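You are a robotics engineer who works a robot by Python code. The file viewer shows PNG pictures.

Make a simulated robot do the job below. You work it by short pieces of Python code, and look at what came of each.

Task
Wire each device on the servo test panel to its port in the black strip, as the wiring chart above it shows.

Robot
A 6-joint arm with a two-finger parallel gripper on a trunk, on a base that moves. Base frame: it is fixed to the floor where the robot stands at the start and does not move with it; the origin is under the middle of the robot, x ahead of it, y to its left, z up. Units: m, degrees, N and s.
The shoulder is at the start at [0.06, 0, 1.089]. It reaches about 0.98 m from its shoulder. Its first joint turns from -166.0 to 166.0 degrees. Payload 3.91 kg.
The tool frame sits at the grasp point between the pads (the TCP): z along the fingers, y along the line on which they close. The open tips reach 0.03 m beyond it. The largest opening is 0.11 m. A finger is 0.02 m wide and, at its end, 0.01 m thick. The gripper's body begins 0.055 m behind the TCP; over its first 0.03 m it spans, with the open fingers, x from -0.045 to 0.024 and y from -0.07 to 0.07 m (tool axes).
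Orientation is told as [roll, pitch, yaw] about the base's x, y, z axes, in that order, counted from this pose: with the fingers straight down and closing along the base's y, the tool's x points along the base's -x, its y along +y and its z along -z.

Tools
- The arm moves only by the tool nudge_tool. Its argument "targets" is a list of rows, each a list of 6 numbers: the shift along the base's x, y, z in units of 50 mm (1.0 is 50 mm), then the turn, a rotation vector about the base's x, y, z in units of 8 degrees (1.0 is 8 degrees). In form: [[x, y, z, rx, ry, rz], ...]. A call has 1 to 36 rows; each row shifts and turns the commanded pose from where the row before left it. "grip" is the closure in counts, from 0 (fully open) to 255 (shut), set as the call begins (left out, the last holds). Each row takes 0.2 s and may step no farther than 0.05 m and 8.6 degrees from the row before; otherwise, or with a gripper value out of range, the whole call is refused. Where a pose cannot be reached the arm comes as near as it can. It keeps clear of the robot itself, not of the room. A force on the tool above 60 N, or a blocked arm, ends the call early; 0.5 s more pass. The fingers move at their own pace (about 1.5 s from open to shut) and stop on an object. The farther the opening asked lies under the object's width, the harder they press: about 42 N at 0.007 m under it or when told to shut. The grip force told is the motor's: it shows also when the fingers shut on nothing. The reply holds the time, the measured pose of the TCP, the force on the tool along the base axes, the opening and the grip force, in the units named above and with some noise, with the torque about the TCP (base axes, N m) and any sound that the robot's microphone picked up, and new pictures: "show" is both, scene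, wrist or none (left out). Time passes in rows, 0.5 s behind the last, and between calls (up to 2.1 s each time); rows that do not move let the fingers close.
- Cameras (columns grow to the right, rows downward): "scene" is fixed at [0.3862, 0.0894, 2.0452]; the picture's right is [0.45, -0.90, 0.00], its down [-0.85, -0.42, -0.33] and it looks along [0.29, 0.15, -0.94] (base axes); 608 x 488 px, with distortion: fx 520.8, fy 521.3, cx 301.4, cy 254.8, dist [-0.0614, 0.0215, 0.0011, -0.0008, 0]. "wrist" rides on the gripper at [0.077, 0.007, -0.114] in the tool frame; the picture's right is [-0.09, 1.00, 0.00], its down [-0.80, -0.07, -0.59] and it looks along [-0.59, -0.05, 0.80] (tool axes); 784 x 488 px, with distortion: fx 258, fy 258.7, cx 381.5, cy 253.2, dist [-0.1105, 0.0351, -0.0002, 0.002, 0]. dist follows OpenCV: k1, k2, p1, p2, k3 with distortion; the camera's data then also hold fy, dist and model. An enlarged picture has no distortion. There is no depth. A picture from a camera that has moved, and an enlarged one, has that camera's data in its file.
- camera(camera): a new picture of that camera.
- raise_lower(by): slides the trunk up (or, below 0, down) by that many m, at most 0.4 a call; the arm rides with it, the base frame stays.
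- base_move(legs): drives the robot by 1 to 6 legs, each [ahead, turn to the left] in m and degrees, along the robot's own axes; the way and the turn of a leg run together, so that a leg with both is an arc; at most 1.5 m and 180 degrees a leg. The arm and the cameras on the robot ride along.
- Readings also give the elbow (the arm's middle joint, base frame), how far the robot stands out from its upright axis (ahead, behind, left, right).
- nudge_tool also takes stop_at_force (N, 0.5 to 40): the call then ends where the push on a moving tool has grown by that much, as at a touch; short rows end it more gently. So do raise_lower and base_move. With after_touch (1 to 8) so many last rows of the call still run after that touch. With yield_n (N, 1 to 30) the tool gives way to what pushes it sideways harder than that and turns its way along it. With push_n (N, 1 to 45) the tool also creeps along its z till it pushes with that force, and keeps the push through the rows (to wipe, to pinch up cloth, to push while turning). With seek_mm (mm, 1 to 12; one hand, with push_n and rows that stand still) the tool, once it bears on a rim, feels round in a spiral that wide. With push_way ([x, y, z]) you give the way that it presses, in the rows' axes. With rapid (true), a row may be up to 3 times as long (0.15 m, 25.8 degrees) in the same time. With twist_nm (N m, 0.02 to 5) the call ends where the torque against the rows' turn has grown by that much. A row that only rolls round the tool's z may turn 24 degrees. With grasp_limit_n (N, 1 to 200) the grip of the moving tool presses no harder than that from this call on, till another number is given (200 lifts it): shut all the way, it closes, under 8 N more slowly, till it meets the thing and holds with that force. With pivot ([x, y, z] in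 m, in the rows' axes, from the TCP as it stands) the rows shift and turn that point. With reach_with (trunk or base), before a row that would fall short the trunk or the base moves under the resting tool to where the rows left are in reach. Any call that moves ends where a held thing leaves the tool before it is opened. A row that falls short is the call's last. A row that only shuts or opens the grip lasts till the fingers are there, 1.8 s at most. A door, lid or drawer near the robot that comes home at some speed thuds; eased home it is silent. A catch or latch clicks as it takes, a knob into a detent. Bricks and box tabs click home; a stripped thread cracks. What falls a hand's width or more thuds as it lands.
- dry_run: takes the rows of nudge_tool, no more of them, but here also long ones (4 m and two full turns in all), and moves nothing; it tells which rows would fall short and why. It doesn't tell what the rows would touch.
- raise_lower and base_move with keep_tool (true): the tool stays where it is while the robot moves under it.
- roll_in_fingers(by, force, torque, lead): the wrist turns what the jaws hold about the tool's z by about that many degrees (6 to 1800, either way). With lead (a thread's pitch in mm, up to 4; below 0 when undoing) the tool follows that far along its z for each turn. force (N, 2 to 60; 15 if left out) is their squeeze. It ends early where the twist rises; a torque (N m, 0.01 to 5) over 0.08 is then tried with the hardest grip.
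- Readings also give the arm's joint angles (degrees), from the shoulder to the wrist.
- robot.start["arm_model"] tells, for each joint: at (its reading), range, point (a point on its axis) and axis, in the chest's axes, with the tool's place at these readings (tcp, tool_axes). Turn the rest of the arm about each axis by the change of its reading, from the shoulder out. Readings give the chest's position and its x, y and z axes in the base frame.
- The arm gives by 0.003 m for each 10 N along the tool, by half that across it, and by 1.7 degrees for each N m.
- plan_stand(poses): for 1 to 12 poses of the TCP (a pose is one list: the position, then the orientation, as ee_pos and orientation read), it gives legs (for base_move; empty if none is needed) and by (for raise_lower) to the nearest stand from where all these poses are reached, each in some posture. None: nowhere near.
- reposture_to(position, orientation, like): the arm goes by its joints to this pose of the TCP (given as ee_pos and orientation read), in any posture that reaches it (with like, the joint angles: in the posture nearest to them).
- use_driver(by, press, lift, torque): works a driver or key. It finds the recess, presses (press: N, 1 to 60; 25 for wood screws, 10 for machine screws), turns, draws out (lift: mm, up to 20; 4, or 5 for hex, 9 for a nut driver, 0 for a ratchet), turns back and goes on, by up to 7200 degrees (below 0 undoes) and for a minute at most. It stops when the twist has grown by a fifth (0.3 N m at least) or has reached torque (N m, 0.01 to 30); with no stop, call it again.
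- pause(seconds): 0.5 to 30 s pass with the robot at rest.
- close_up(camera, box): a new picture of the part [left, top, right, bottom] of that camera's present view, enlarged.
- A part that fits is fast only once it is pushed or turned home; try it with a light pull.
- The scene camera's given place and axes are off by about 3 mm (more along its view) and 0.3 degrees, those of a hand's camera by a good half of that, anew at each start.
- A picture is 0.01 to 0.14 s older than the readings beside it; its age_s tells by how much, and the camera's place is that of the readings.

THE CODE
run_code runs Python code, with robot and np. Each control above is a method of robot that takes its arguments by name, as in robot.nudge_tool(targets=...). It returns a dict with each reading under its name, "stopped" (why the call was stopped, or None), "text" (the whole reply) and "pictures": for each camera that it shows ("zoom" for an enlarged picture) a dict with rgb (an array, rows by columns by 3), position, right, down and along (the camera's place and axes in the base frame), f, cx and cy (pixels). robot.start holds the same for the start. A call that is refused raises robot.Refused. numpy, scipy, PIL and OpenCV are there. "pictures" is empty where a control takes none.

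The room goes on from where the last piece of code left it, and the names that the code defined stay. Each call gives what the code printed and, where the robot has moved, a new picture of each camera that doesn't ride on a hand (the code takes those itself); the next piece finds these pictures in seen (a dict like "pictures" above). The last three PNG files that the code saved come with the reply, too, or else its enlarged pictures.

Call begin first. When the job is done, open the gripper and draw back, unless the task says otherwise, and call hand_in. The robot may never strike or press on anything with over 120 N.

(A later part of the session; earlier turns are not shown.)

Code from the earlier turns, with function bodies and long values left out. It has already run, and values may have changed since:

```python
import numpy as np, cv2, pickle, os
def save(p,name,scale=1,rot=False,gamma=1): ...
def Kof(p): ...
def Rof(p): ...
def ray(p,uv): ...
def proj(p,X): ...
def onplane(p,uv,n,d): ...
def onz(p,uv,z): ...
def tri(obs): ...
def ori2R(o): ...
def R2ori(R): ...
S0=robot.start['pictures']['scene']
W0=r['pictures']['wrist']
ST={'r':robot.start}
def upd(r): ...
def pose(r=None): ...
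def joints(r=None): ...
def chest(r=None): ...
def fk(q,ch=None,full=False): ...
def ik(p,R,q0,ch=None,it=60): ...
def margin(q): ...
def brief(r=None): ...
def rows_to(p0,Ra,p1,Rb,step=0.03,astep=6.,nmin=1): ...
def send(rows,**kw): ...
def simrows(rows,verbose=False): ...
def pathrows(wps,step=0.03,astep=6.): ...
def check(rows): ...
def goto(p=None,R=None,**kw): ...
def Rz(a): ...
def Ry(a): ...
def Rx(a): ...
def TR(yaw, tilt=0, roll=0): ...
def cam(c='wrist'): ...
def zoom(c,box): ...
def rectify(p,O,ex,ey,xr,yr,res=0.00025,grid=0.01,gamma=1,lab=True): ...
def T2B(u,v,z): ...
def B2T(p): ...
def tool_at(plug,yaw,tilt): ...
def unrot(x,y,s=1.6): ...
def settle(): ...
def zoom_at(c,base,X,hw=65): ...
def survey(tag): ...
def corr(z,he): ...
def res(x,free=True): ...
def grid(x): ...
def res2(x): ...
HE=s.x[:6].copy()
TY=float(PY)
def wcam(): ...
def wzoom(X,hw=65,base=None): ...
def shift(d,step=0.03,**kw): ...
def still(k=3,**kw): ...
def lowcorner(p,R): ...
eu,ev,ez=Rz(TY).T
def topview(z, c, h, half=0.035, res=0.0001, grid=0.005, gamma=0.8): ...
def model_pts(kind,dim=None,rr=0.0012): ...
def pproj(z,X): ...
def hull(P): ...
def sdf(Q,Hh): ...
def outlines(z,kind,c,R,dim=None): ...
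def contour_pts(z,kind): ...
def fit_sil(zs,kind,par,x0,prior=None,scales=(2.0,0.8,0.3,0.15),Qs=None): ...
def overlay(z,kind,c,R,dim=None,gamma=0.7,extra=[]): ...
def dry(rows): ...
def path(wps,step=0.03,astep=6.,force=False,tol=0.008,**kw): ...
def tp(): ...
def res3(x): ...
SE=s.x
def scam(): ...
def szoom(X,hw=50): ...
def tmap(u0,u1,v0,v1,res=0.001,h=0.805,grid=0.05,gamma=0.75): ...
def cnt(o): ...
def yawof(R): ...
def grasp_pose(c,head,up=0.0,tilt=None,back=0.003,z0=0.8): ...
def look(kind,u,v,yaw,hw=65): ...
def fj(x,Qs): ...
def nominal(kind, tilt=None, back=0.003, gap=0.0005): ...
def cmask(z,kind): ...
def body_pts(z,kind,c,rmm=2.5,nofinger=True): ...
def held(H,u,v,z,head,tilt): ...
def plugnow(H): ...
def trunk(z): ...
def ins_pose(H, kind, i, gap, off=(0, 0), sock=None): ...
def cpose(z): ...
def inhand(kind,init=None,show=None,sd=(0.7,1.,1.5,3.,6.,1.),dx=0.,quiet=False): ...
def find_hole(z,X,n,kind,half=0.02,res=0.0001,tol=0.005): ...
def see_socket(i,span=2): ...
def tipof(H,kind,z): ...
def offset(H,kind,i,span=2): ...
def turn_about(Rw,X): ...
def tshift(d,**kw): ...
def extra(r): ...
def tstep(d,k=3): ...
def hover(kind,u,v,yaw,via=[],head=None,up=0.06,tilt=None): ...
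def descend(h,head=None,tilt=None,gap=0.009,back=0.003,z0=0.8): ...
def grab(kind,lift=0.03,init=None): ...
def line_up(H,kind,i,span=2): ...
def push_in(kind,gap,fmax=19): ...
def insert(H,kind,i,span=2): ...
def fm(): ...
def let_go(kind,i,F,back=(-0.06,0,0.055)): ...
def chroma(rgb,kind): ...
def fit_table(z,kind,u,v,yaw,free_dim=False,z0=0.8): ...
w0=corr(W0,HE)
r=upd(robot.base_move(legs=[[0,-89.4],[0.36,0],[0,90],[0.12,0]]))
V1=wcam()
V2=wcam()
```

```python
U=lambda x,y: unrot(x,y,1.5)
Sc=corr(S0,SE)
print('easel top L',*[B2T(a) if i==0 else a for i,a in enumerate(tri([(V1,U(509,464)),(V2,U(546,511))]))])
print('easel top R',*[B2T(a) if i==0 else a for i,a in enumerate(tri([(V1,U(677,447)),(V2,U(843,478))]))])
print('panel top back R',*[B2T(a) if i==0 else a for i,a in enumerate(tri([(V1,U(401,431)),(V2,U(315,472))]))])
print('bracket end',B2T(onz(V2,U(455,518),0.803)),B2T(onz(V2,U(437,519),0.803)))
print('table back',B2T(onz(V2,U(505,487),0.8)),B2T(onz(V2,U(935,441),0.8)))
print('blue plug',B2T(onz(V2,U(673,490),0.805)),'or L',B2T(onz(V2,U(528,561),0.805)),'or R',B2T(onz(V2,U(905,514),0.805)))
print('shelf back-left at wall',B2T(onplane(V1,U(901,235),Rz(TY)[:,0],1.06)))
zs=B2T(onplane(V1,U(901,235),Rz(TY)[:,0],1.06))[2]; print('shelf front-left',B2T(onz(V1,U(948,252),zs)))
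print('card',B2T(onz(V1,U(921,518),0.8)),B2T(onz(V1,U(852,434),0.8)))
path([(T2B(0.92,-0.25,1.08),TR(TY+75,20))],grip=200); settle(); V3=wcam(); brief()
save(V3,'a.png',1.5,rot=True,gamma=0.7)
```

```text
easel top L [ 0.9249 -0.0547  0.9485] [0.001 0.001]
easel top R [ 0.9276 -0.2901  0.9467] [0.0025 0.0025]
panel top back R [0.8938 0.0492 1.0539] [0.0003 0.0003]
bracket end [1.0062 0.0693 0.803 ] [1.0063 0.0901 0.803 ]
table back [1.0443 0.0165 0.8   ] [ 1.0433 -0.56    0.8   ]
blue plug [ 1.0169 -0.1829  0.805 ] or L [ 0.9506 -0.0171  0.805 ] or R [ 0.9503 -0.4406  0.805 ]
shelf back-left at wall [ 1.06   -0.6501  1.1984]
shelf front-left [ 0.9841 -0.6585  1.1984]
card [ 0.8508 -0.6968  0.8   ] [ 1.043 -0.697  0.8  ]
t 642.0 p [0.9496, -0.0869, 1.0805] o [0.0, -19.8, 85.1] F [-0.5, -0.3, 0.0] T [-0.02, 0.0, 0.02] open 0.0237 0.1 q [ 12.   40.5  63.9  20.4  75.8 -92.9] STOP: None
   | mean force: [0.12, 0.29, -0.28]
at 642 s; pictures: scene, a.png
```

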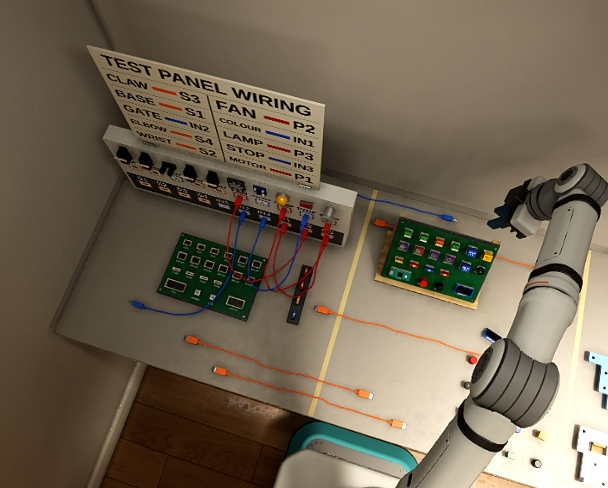

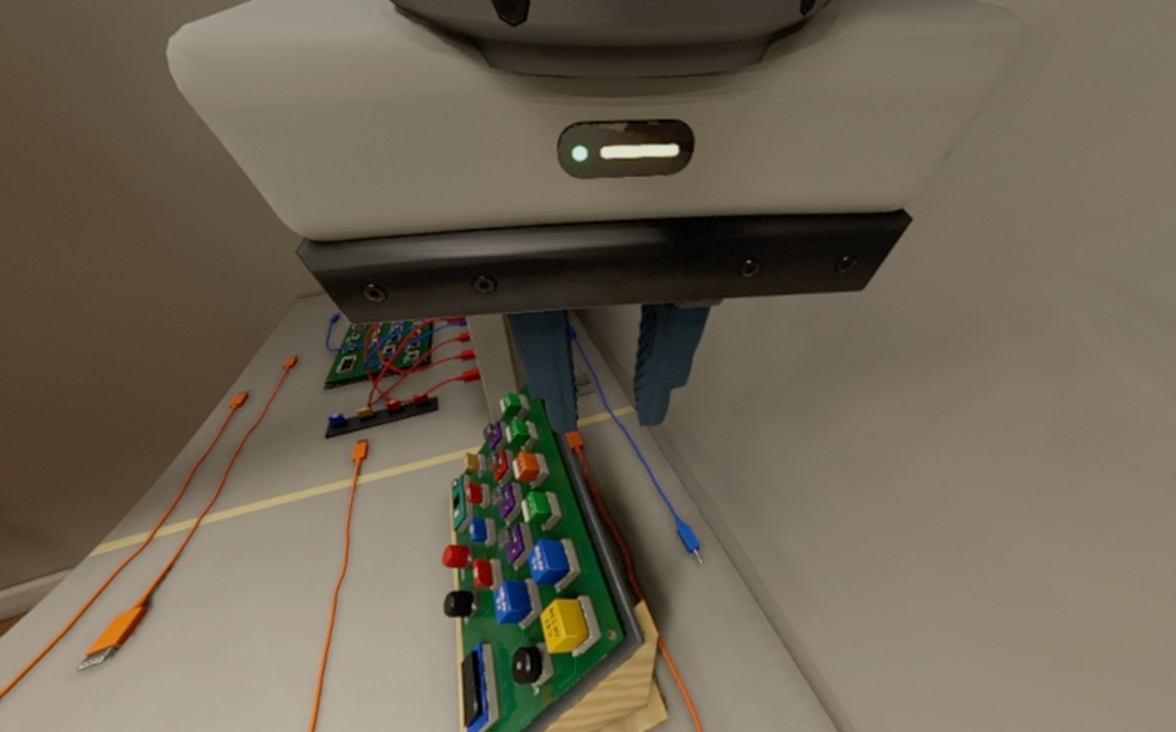

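```python
h=hover('o',0.950,-0.4406,-90,via=[(T2B(0.90,-0.35,1.10),TR(TY,15)),(T2B(0.93,-0.43,1.03),TR(TY-85,10))],tilt=10); brief()
save(h['im'],'a.png'); save(wcam(),'b.png',1.3,rot=True,gamma=0.8)
```

```text
plug [ 0.9528 -0.444   0.8045] yaw -90.0 234 0.097
t 649.5 p [1.012, -0.273, 0.8895] o [-0.1, -10.2, -79.9] F [0.0, -0.5, 0.3] T [0.0, 0.01, -0.02] open 0.0317 0.0 q [ 18.2  62.2  51.  -10.5  63.9  75.3] STOP: None
   | mean force: [0.61, 0.26, -0.08]
at 649 s; pictures: scene, a.png, b.png
```

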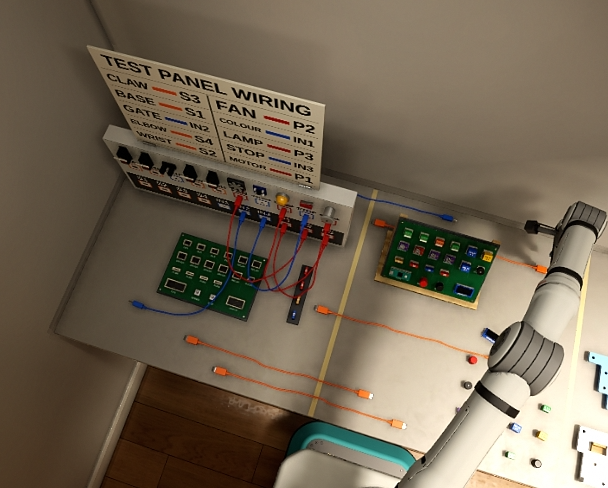

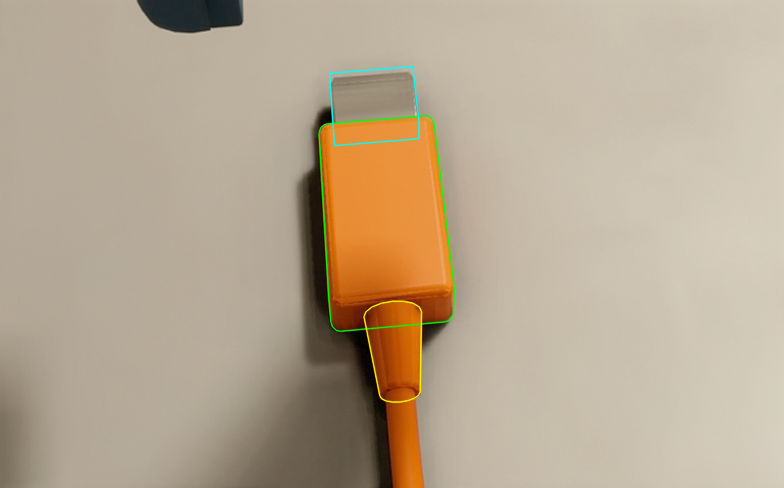

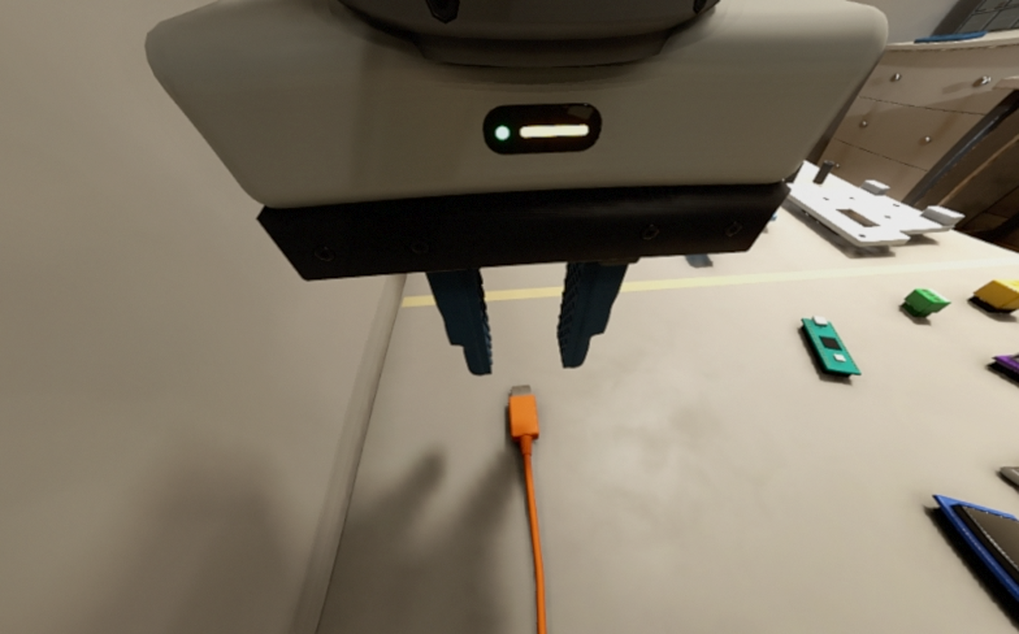

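```python
descend(h,tilt=10,back=0.009); H,im=grab('o',init=nominal('o',10,0.009)); save(im,'a.png')
path([held(H,0.965,-0.46,0.92,-85,20),held(H,0.972,-0.48,1.05,-70,38)],step=0.012,astep=3); print(fm())
trunk(1.12)
path([held(H,0.972,-0.485,1.17,-55,55)],step=0.01,astep=3); print(fm())
save(zoom('scene',[360,150,608,350]),'b.png',1.4)
```

```text
touch at 0.8006 F [-0.07, -0.01, 1.15]
open 0.0146 F [0.19, 0.22, 0.41]
in hand: d(mm) [0.47 1.68 0.87] rpy [-0.7  0.8  0.1] inl 92/193 0.080 open 0.0148 42.6
[0.1 0.2 0.1]
[-0.1  0.1  0.1]
at 668 s; pictures: scene, a.png, b.png
```

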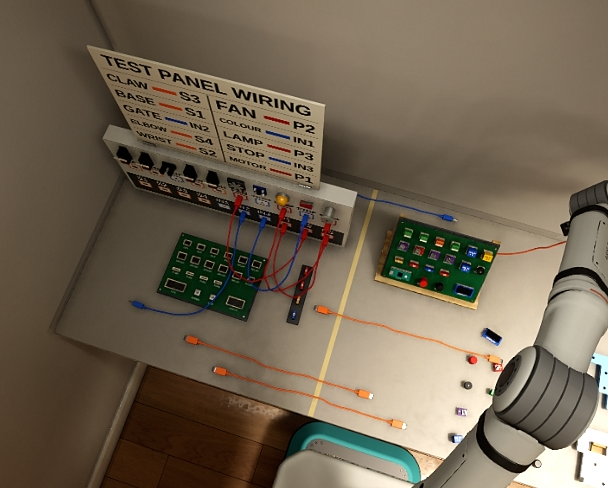

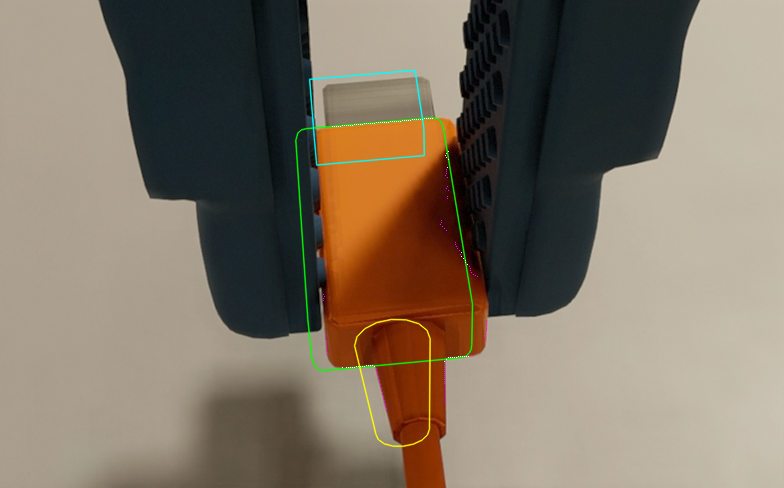

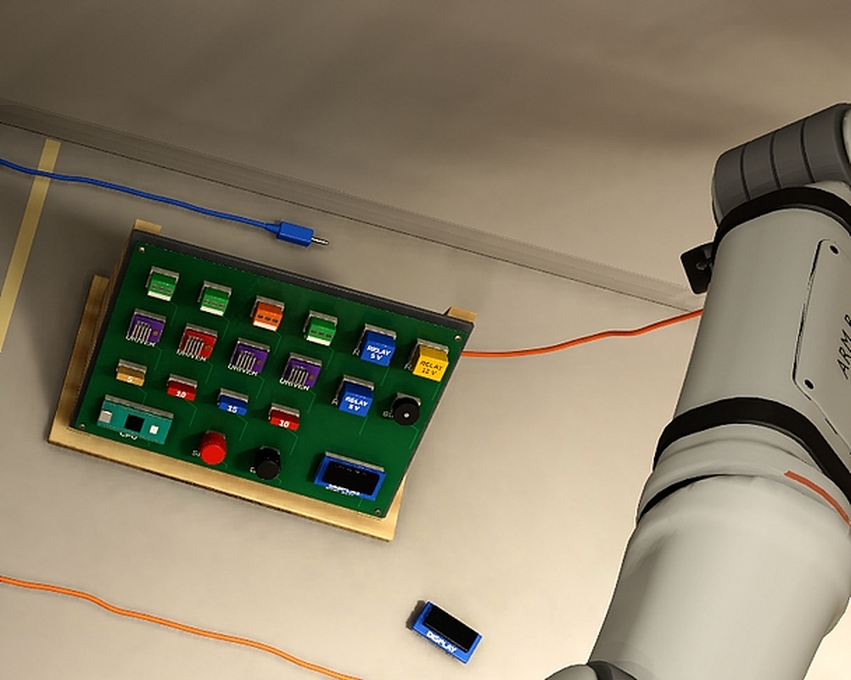

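```python
path([held(H,0.972,-0.485,1.24,-50,62)],step=0.008,astep=3); print(fm()); a=zoom('scene',[440,190,608,325])
path([held(H,0.965,-0.47,1.30,-45,68),held(H,0.93,-0.46,1.36,-40,72)],step=0.008,astep=3); robot.pause(seconds=2); print(fm()); b=zoom('scene',[440,190,608,325])
save(np.hstack([a['rgb'],b['rgb']]),'a.png'); brief()
```

```text
[-0.   0.2  0. ]
[ 0.   0.6 -0.5]
t 678.1 p [0.9711, -0.2811, 1.367] o [0.2, -72.0, -30.4] F [0.5, 0.2, 0.1] T [0.02, -0.01, 0.0] open 0.0148 41.7 q [ 15.7  16.8  88.4 -79.7  22.9  86.7] STOP: None
   | mean force: [-0.07, 0.59, -0.53]
at 678 s; pictures: scene, a.png
```

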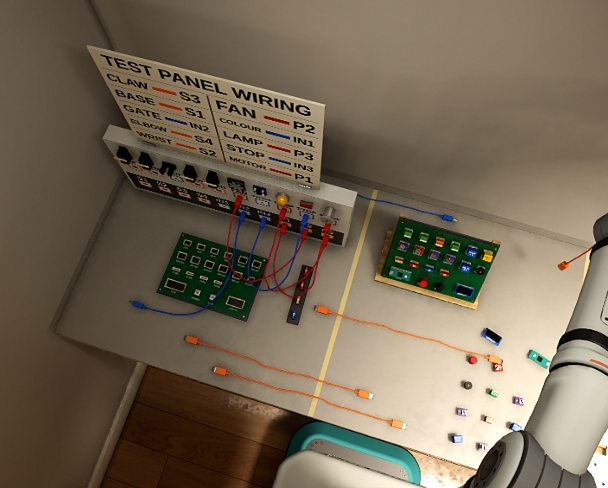

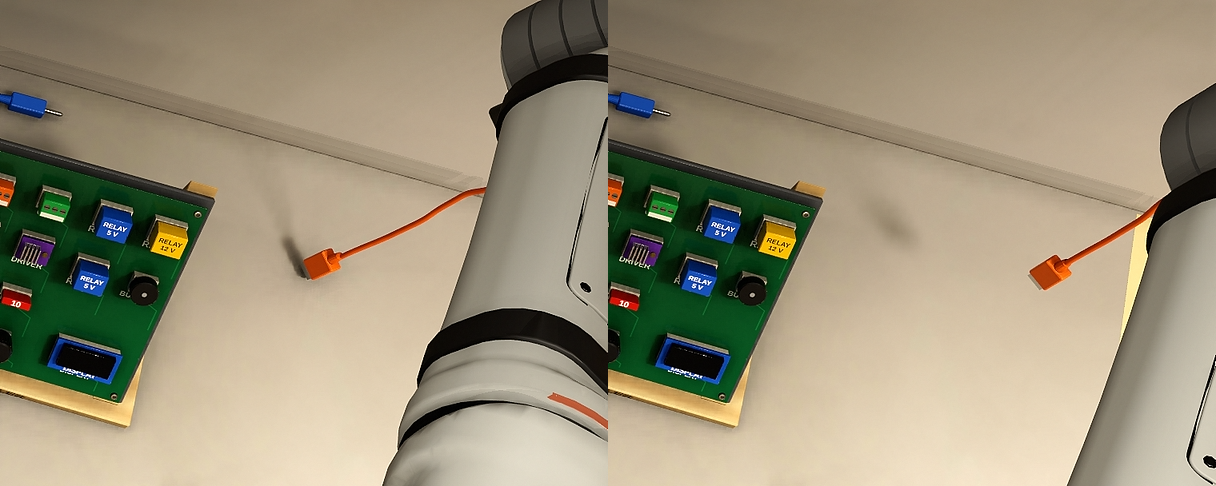

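```python
path([held(H,0.82,-0.42,1.35,-20,42),held(H,0.70,-0.28,1.33,30,25),held(H,0.588,-0.17,1.29,90,20)],step=0.014,astep=3); robot.pause(seconds=4); brief()
save(zoom('scene',[340,300,540,460]),'a.png',1.3); save(wcam(),'b.png',1.3,rot=True)
```

```text
t 689.2 p [0.6135, -0.0754, 1.3151] o [0.1, -20.4, 100.4] F [0.5, -0.2, -0.4] T [0.03, 0.01, 0.04] open 0.0148 42.2 q [  12.8  -10.   107.9   19.9   87.4 -105.6] STOP: None
   | joints allow a turn about the tool's z of: [270.0, -60.0]
at 693 s; pictures: scene, a.png, b.png
```

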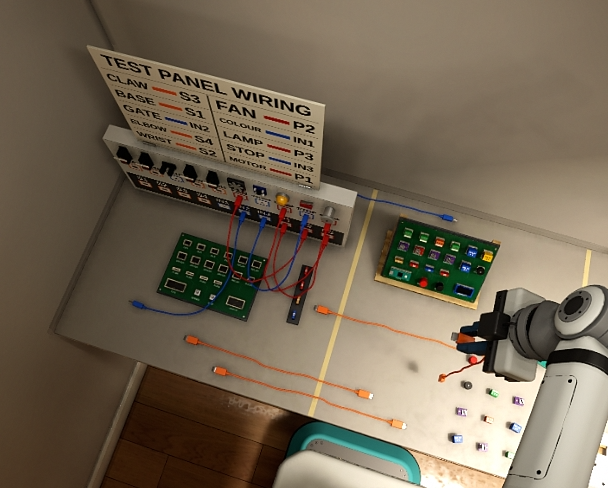

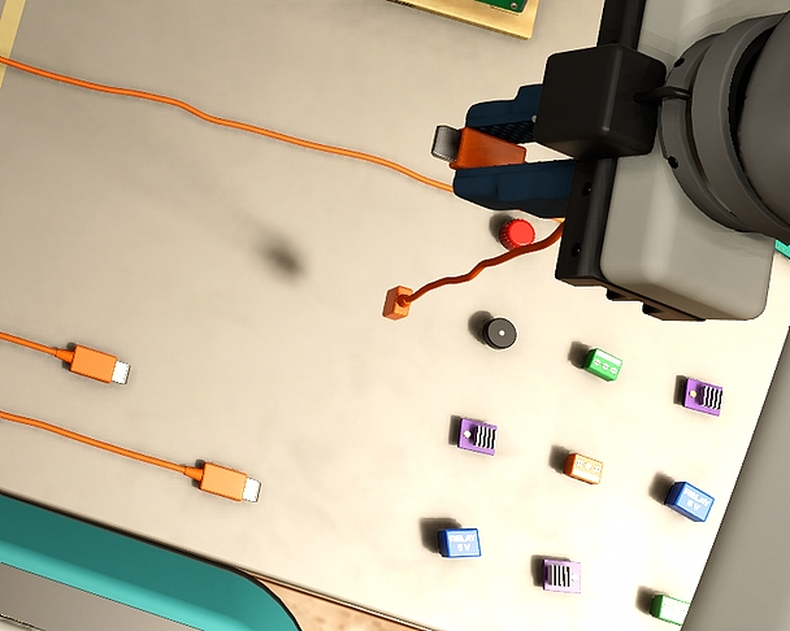

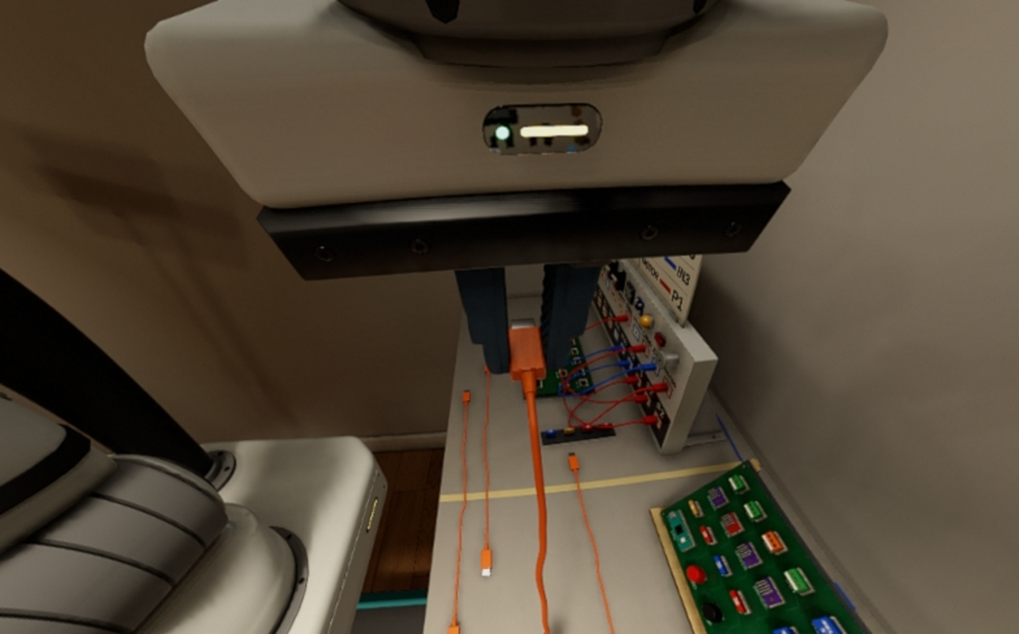

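```python
path([held(H,0.586,-0.17,1.235,90,20)],step=0.008); robot.pause(seconds=0.5)
path([held(H,0.586,-0.13,1.19,90,18),held(H,0.586,-0.02,1.10,90,15),held(H,0.586,0.10,0.97,90,12),held(H,0.586,0.18,0.86,90,10),held(H,0.586,0.195,0.815,90,10)],step=0.012,astep=3)
r=shift([0,0,-0.016],step=0.002,stop_at_force=3.0); print(B2T(plugnow(H)[0]),r['stopped']); shift([0,0,0.0005])
still(1,grip=cnt(0.028)); still(2); shift([0,0,0.08],step=0.02)
path([(T2B(0.75,0.0,1.12),TR(TY+90,5))]); settle(); brief()
save(tmap(0.42,0.8,-0.4,0.4,res=0.0007),'a.png')
```

```text
[0.586  0.1948 0.805 ] stopped in row 7: the force on the tool changed by as much as was asked; the commanded pose now lies on the row's line, as far along as the tool got
t 714.4 p [0.7396, 0.1254, 1.1187] o [-0.3, -4.9, 99.7] F [0.0, 0.1, -0.6] T [-0.02, 0.01, 0.03] open 0.0287 0.1 q [-18.   20.3 100.8   5.3  57.3 -75.2] STOP: None
   | mean force: [0.07, 0.28, -0.38]
at 714 s; pictures: scene, a.png
```

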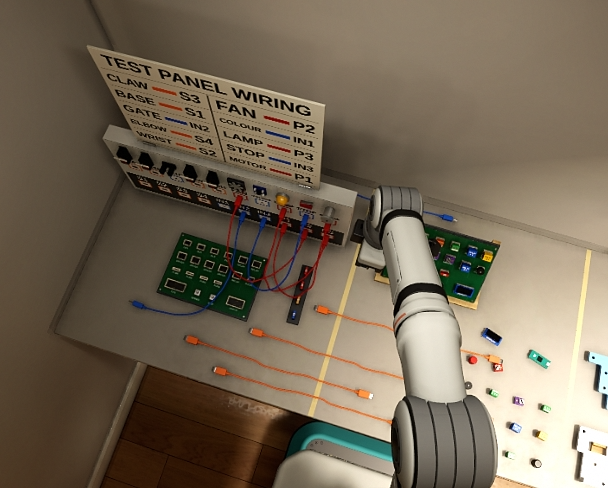

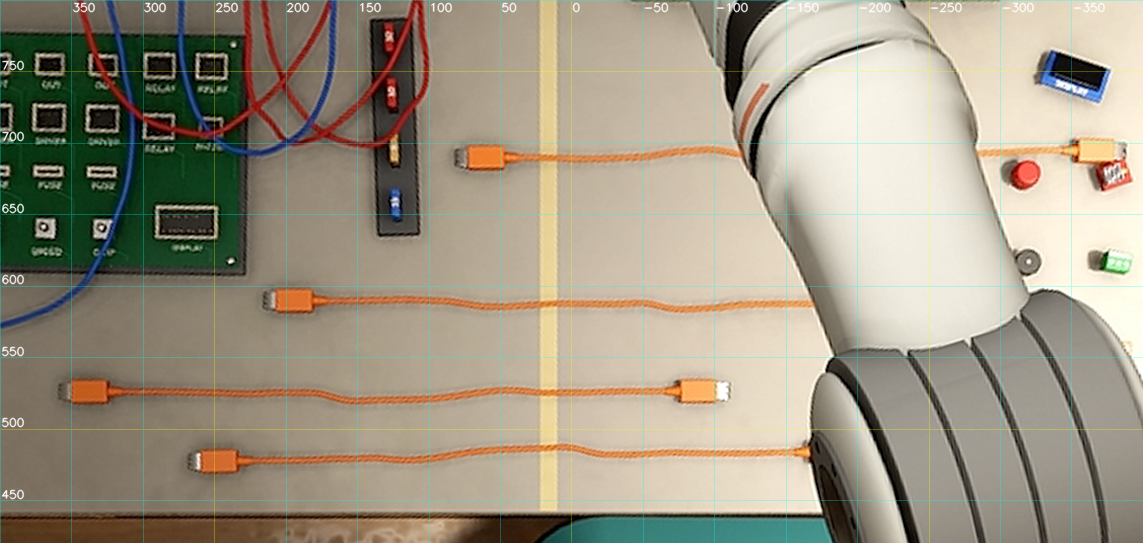

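```python
Rv=TR(TY+90,0)
path([(T2B(0.88,-0.02,1.13),Rv),(T2B(0.965,-0.01,1.08),Rv)],step=0.015,grip=cnt(0.07)); 
path([(T2B(0.972,-0.008,0.97),Rv)],step=0.006,stop_at_force=5); settle(); brief()
w=wcam(); save(w,'a.png',1.4,rot=True,gamma=0.6)
z=wzoom(T2B(1.0,0.03,0.8),hw=130)
im=rectify(z,T2B(0,0,0.802),-ev,-eu,(-0.15,0.06),(-1.08,-0.92),res=0.0002,grid=0.01,gamma=0.6); save(im,'b.png')
```

```text
t 723.4 p [0.9592, 0.1585, 0.9688] o [-0.1, -0.3, 99.7] F [0.3, -0.4, 0.3] T [-0.03, 0.0, -0.01] open 0.0702 0.1 q [-13.6  61.9  49.5   0.2  68.5 -76.9] STOP: None
   | mean force: [-0.24, -0.1, -0.05]
at 723 s; pictures: scene, a.png, b.png
```

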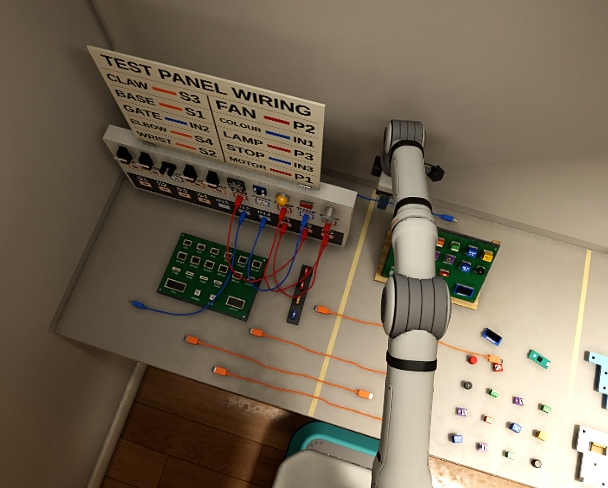

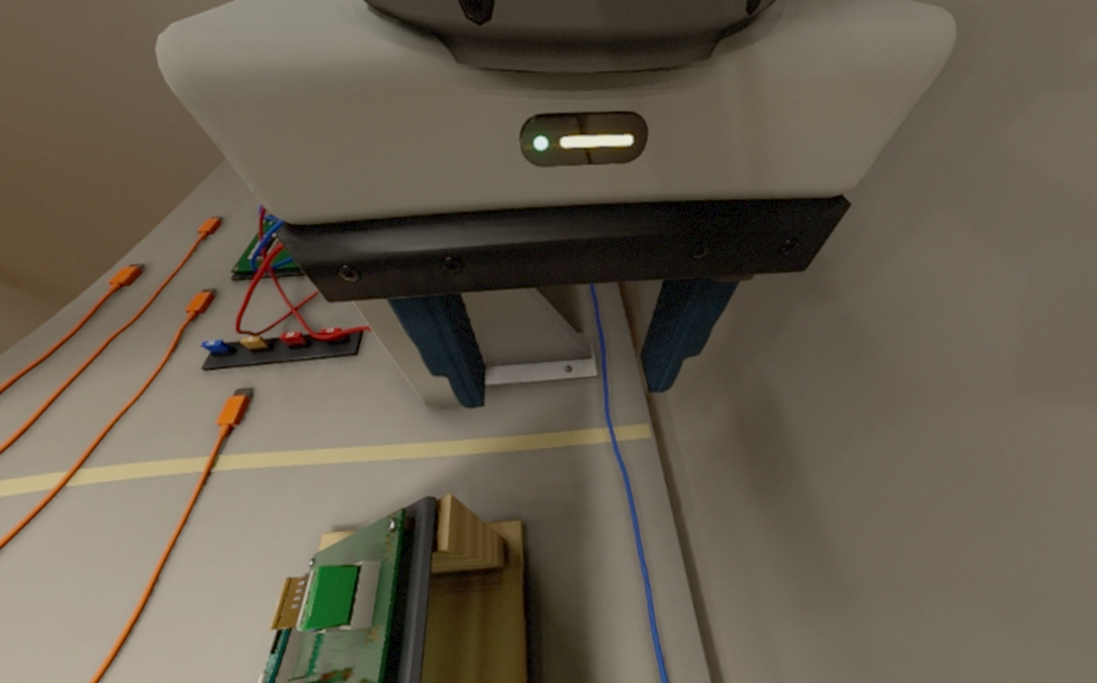

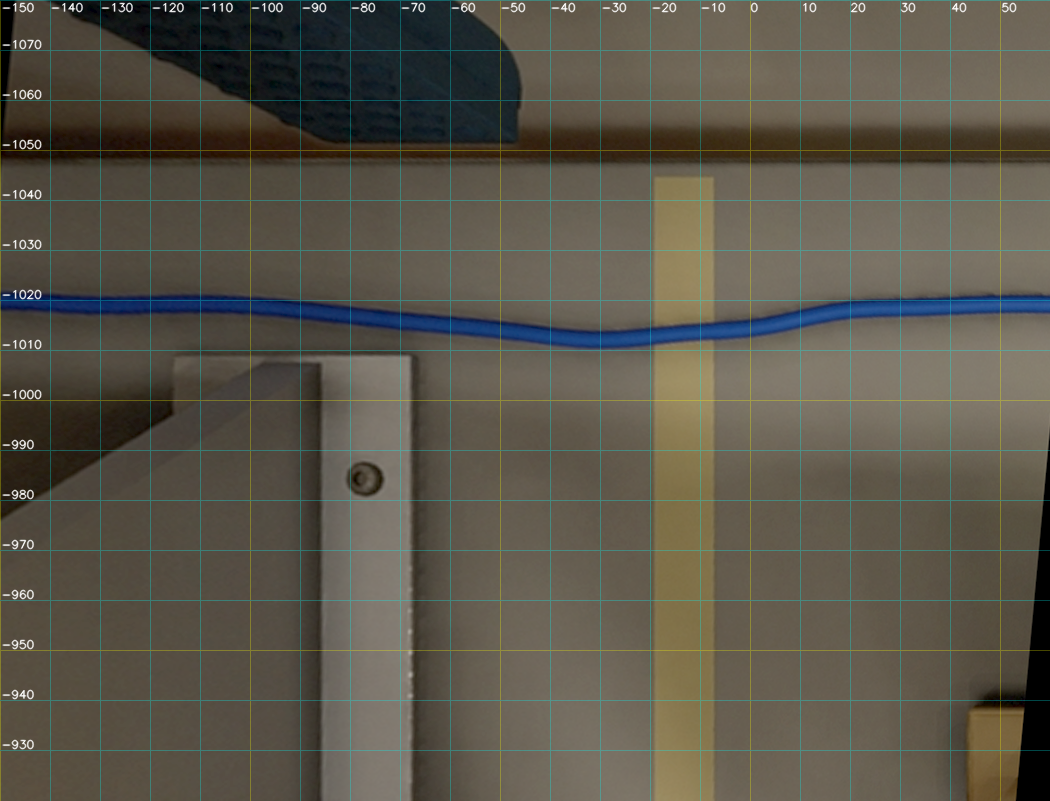

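```python
path([(T2B(0.982,-0.008,0.95),Rv)],step=0.008,grip=cnt(0.082),stop_at_force=5)
path([(T2B(0.982,-0.008,0.845),Rv)],step=0.005,stop_at_force=4); settle(); print(tp())
r=shift([0,0,-0.020],step=0.002,stop_at_force=3.0); print(tp(),r['stopped']); r=settle(); print(r['mean force'])
shift([0,0,0.0004]); settle(); brief()
w=wcam(); save(w,'a.png',1.4,rot=True,gamma=0.6); save(zoom('scene',[330,140,480,260]),'b.png',1.3,gamma=0.8)
```

```text
[ 0.9812 -0.0071  0.8464]
[ 0.9837 -0.0072  0.8287] stopped in row 10: the force on the tool changed by as much as was asked; the commanded pose now lies on the row's line, as far along as the tool got
[-0.1, -0.16, 1.11]
t 733.9 p [0.9704, 0.1613, 0.8287] o [0.0, 0.1, 100.0] F [0.0, -0.7, 0.6] T [0.0, 0.04, -0.07] open 0.0821 0.2 q [-13.5  75.7  43.2  -0.1  61.1 -77.2] STOP: None
   | mean force: [0.25, -0.18, 0.99]
at 734 s; pictures: scene, a.png, b.png
```

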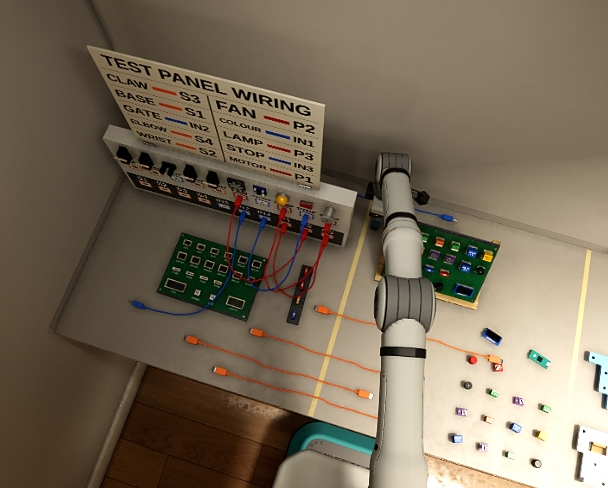

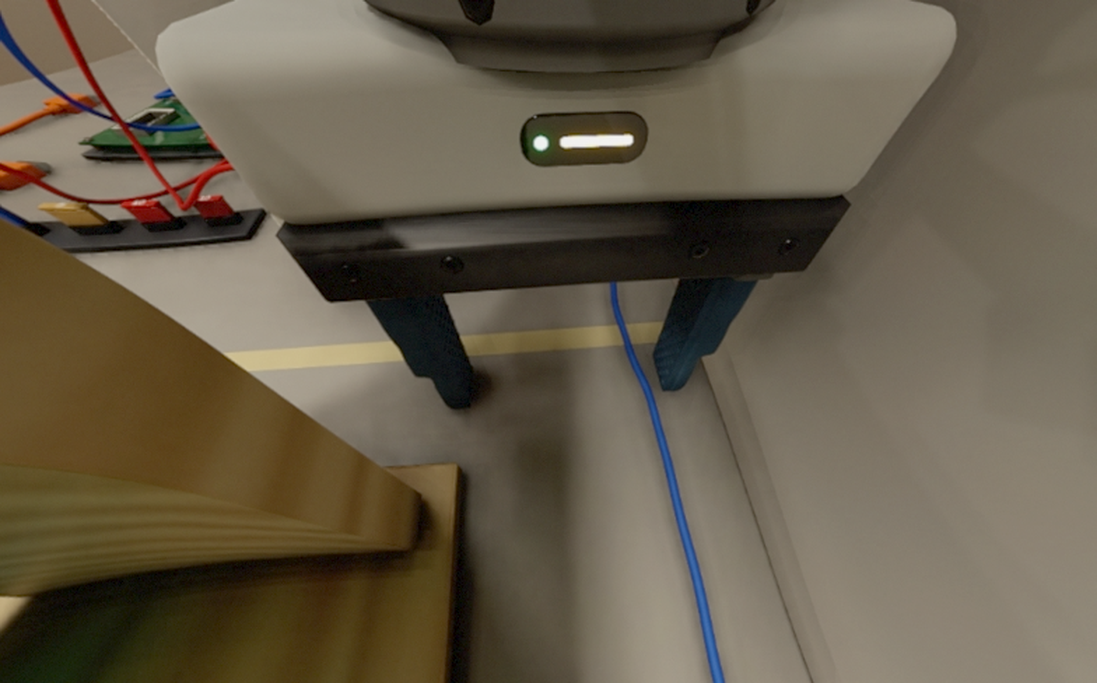

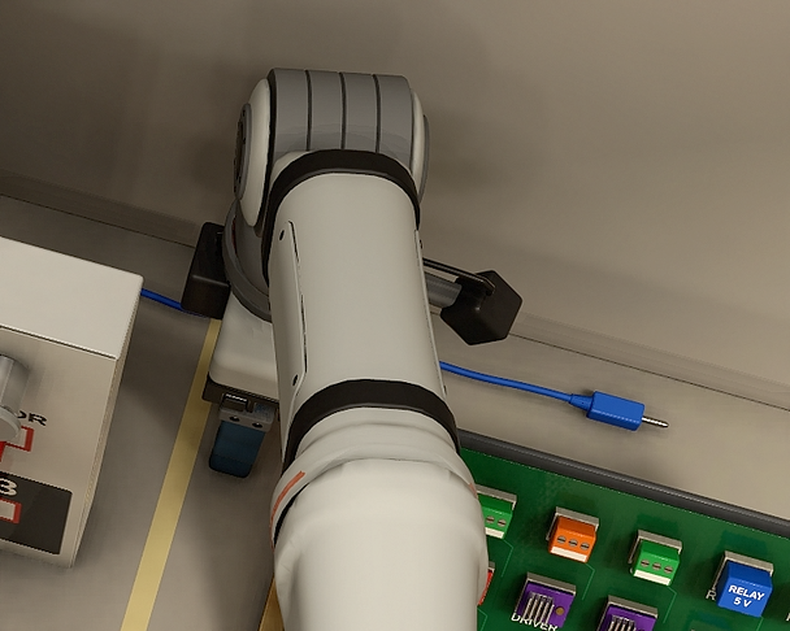

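```python
shift([0,0,0.0003]); still(1,grip=255); r=still(3); brief()
shift([0,0,0.03],step=0.006); settle(); brief()
w=wcam(); save(w,'a.png',1.4,rot=True,gamma=0.6); p,R=pose(); save(wzoom(p+R[:,2]*0.028),'b.png',rot=True,gamma=0.6)
```

```text
t 736.5 p [0.9703, 0.1612, 0.829] o [0.2, -0.1, 99.5] F [0.6, 0.2, -0.3] T [0.0, 0.02, 0.01] open 0.002 42.1 q [-13.4  75.7  43.1   0.1  61.2 -77. ] STOP: None
   | mean force: [0.03, 0.26, 0.02]
   | joints allow a turn about the tool's z of: [250.0, -90.0]
t 738.4 p [0.9681, 0.1605, 0.8599] o [0.2, -0.1, 99.5] F [0.4, 0.0, 0.1] T [-0.02, 0.02, -0.02] open 0.002 41.9 q [-13.4  72.7  44.5   0.1  62.9 -76.9] STOP: None
   | mean force: [-0.03, 0.02, -0.07]
at 739 s; pictures: scene, a.png, b.png
```

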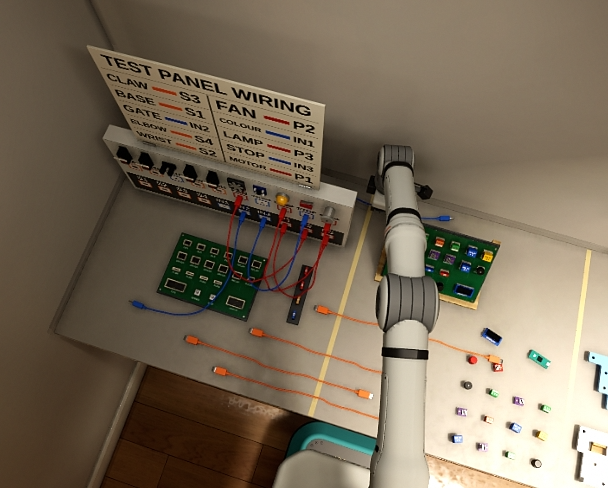

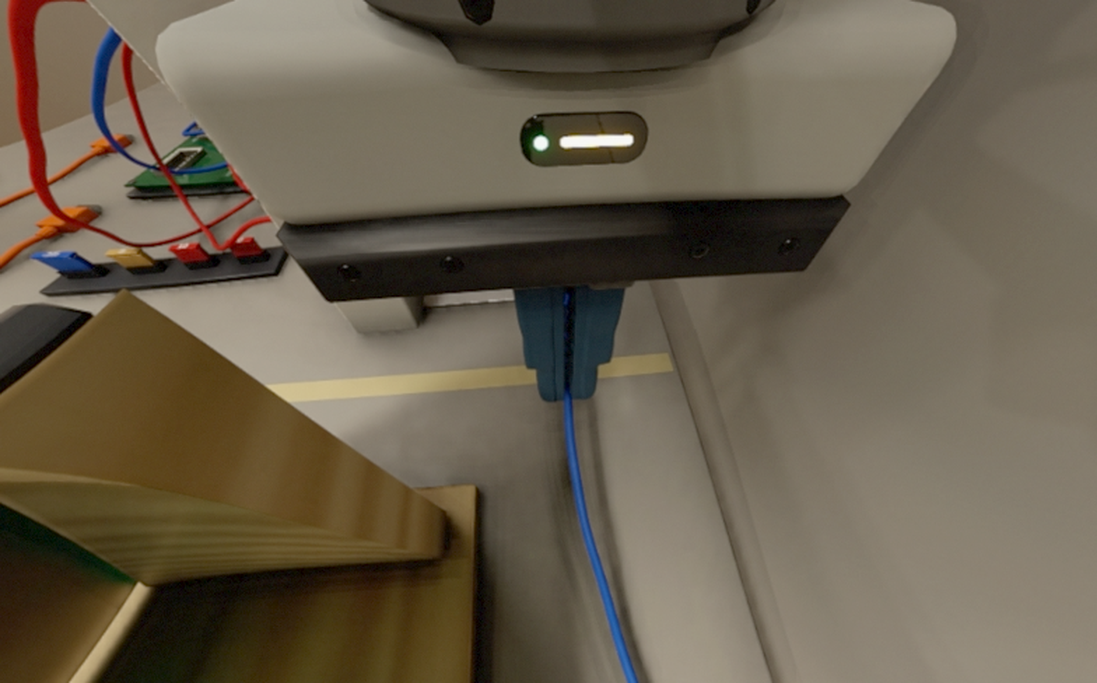

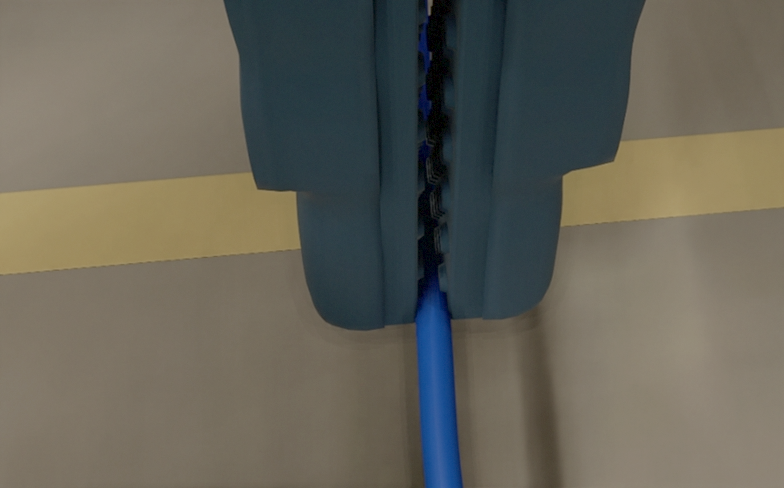

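```python
def tipat(u,v,z,head,tilt,roll):
    R=TR(TY+head,tilt,roll); return T2B(u,v,z)-R[:,2]*0.028,R
path([tipat(0.984,-0.01,0.90,90,0,0),tipat(1.012,-0.012,0.96,90,0,-25)],step=0.005,astep=2,stop_at_force=4); print(fm())
a=wcam()
path([tipat(1.018,-0.02,1.04,90,0,-32)],step=0.005,astep=2,stop_at_force=4); print(fm()); brief()
b=wcam(); save(np.hstack([a['rgb'][::-1,::-1],b['rgb'][::-1,::-1]]),'a.png',gamma=0.6)
```

```text
[0.  0.5 0.1]
[-0.1  0.2 -0.5]
t 749.5 p [0.9935, 0.1511, 1.0636] o [-32.0, 0.1, 99.7] F [0.2, -0.4, 0.5] T [0.02, 0.0, -0.01] open 0.002 41.9 q [-14.1  44.4  73.7 -14.   31.4 -66.4] STOP: None
   | mean force: [-0.17, 0.22, -0.46]
at 749 s; pictures: scene, a.png
```

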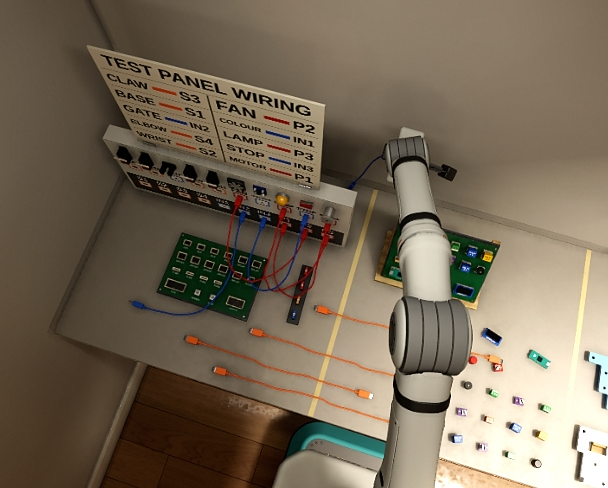

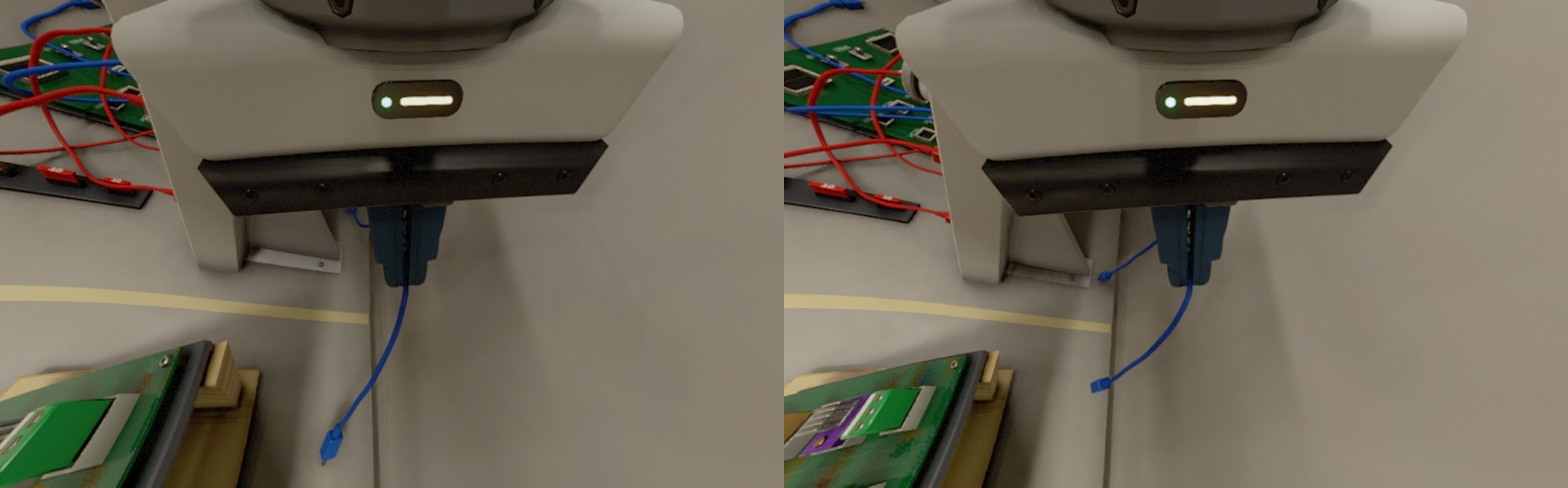

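```python
path([tipat(1.015,-0.07,1.12,90,0,-38)],step=0.006,astep=2,stop_at_force=4)
path([tipat(1.01,-0.13,1.29,90,0,-50)],step=0.012,astep=2); print(fm())
path([tipat(0.85,-0.19,1.28,70,0,-20),tipat(0.752,-0.20,1.24,55,0,0),tipat(0.752,-0.20,1.09,55,0,0)],step=0.014,astep=3); robot.pause(seconds=3); settle()
save(wcam(),'a.png',1.3,rot=True); save(zoom('scene',[340,240,540,400]),'b.png',1.3)
```

```text
[-0.   0.2 -0.5]
at 770 s; pictures: scene, a.png, b.png
```

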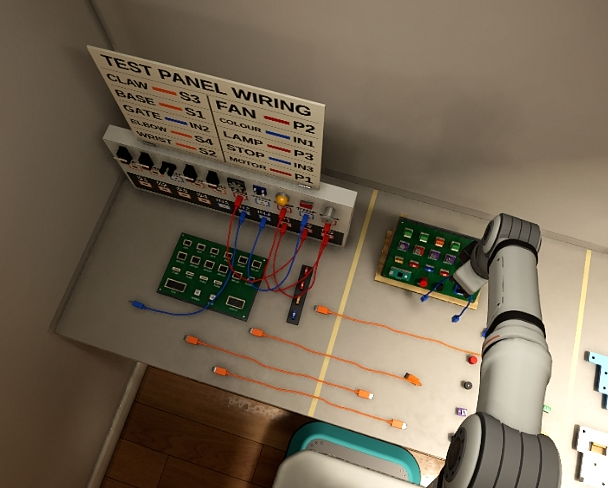

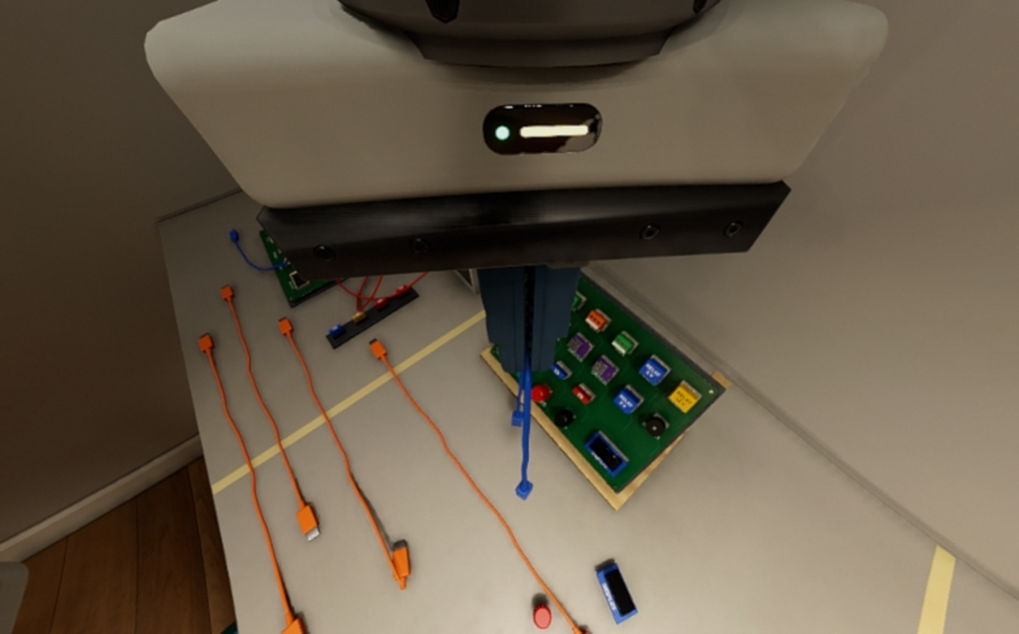

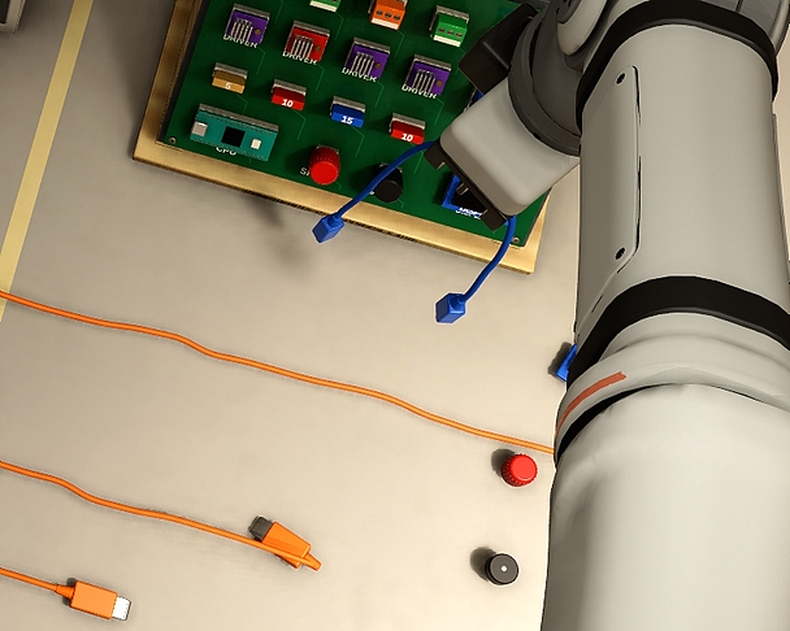

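```python
path([tipat(0.748,-0.215,1.09,55,0,0)],step=0.008); robot.pause(seconds=1)
path([tipat(0.748,-0.17,1.04,55,0,0),tipat(0.748,-0.09,0.97,55,0,0),tipat(0.748,-0.02,0.89,55,0,0),tipat(0.748,0.015,0.83,55,0,0),tipat(0.748,0.02,0.81,55,0,0)],step=0.012,astep=3)
settle(); save(zoom('scene',[300,240,500,400]),'b.png',1.3)
still(1,grip=cnt(0.02)); still(2); shift([0,0,0.08],step=0.02)
path([(T2B(0.72,-0.05,1.15),TR(TY+20,10)),(T2B(0.68,-0.45,1.25),TR(TY-30,15))]); settle()
save(tmap(0.42,0.85,-0.4,0.4,res=0.0006),'a.png')
```

```text
at 787 s; pictures: scene, b.png, a.png
```

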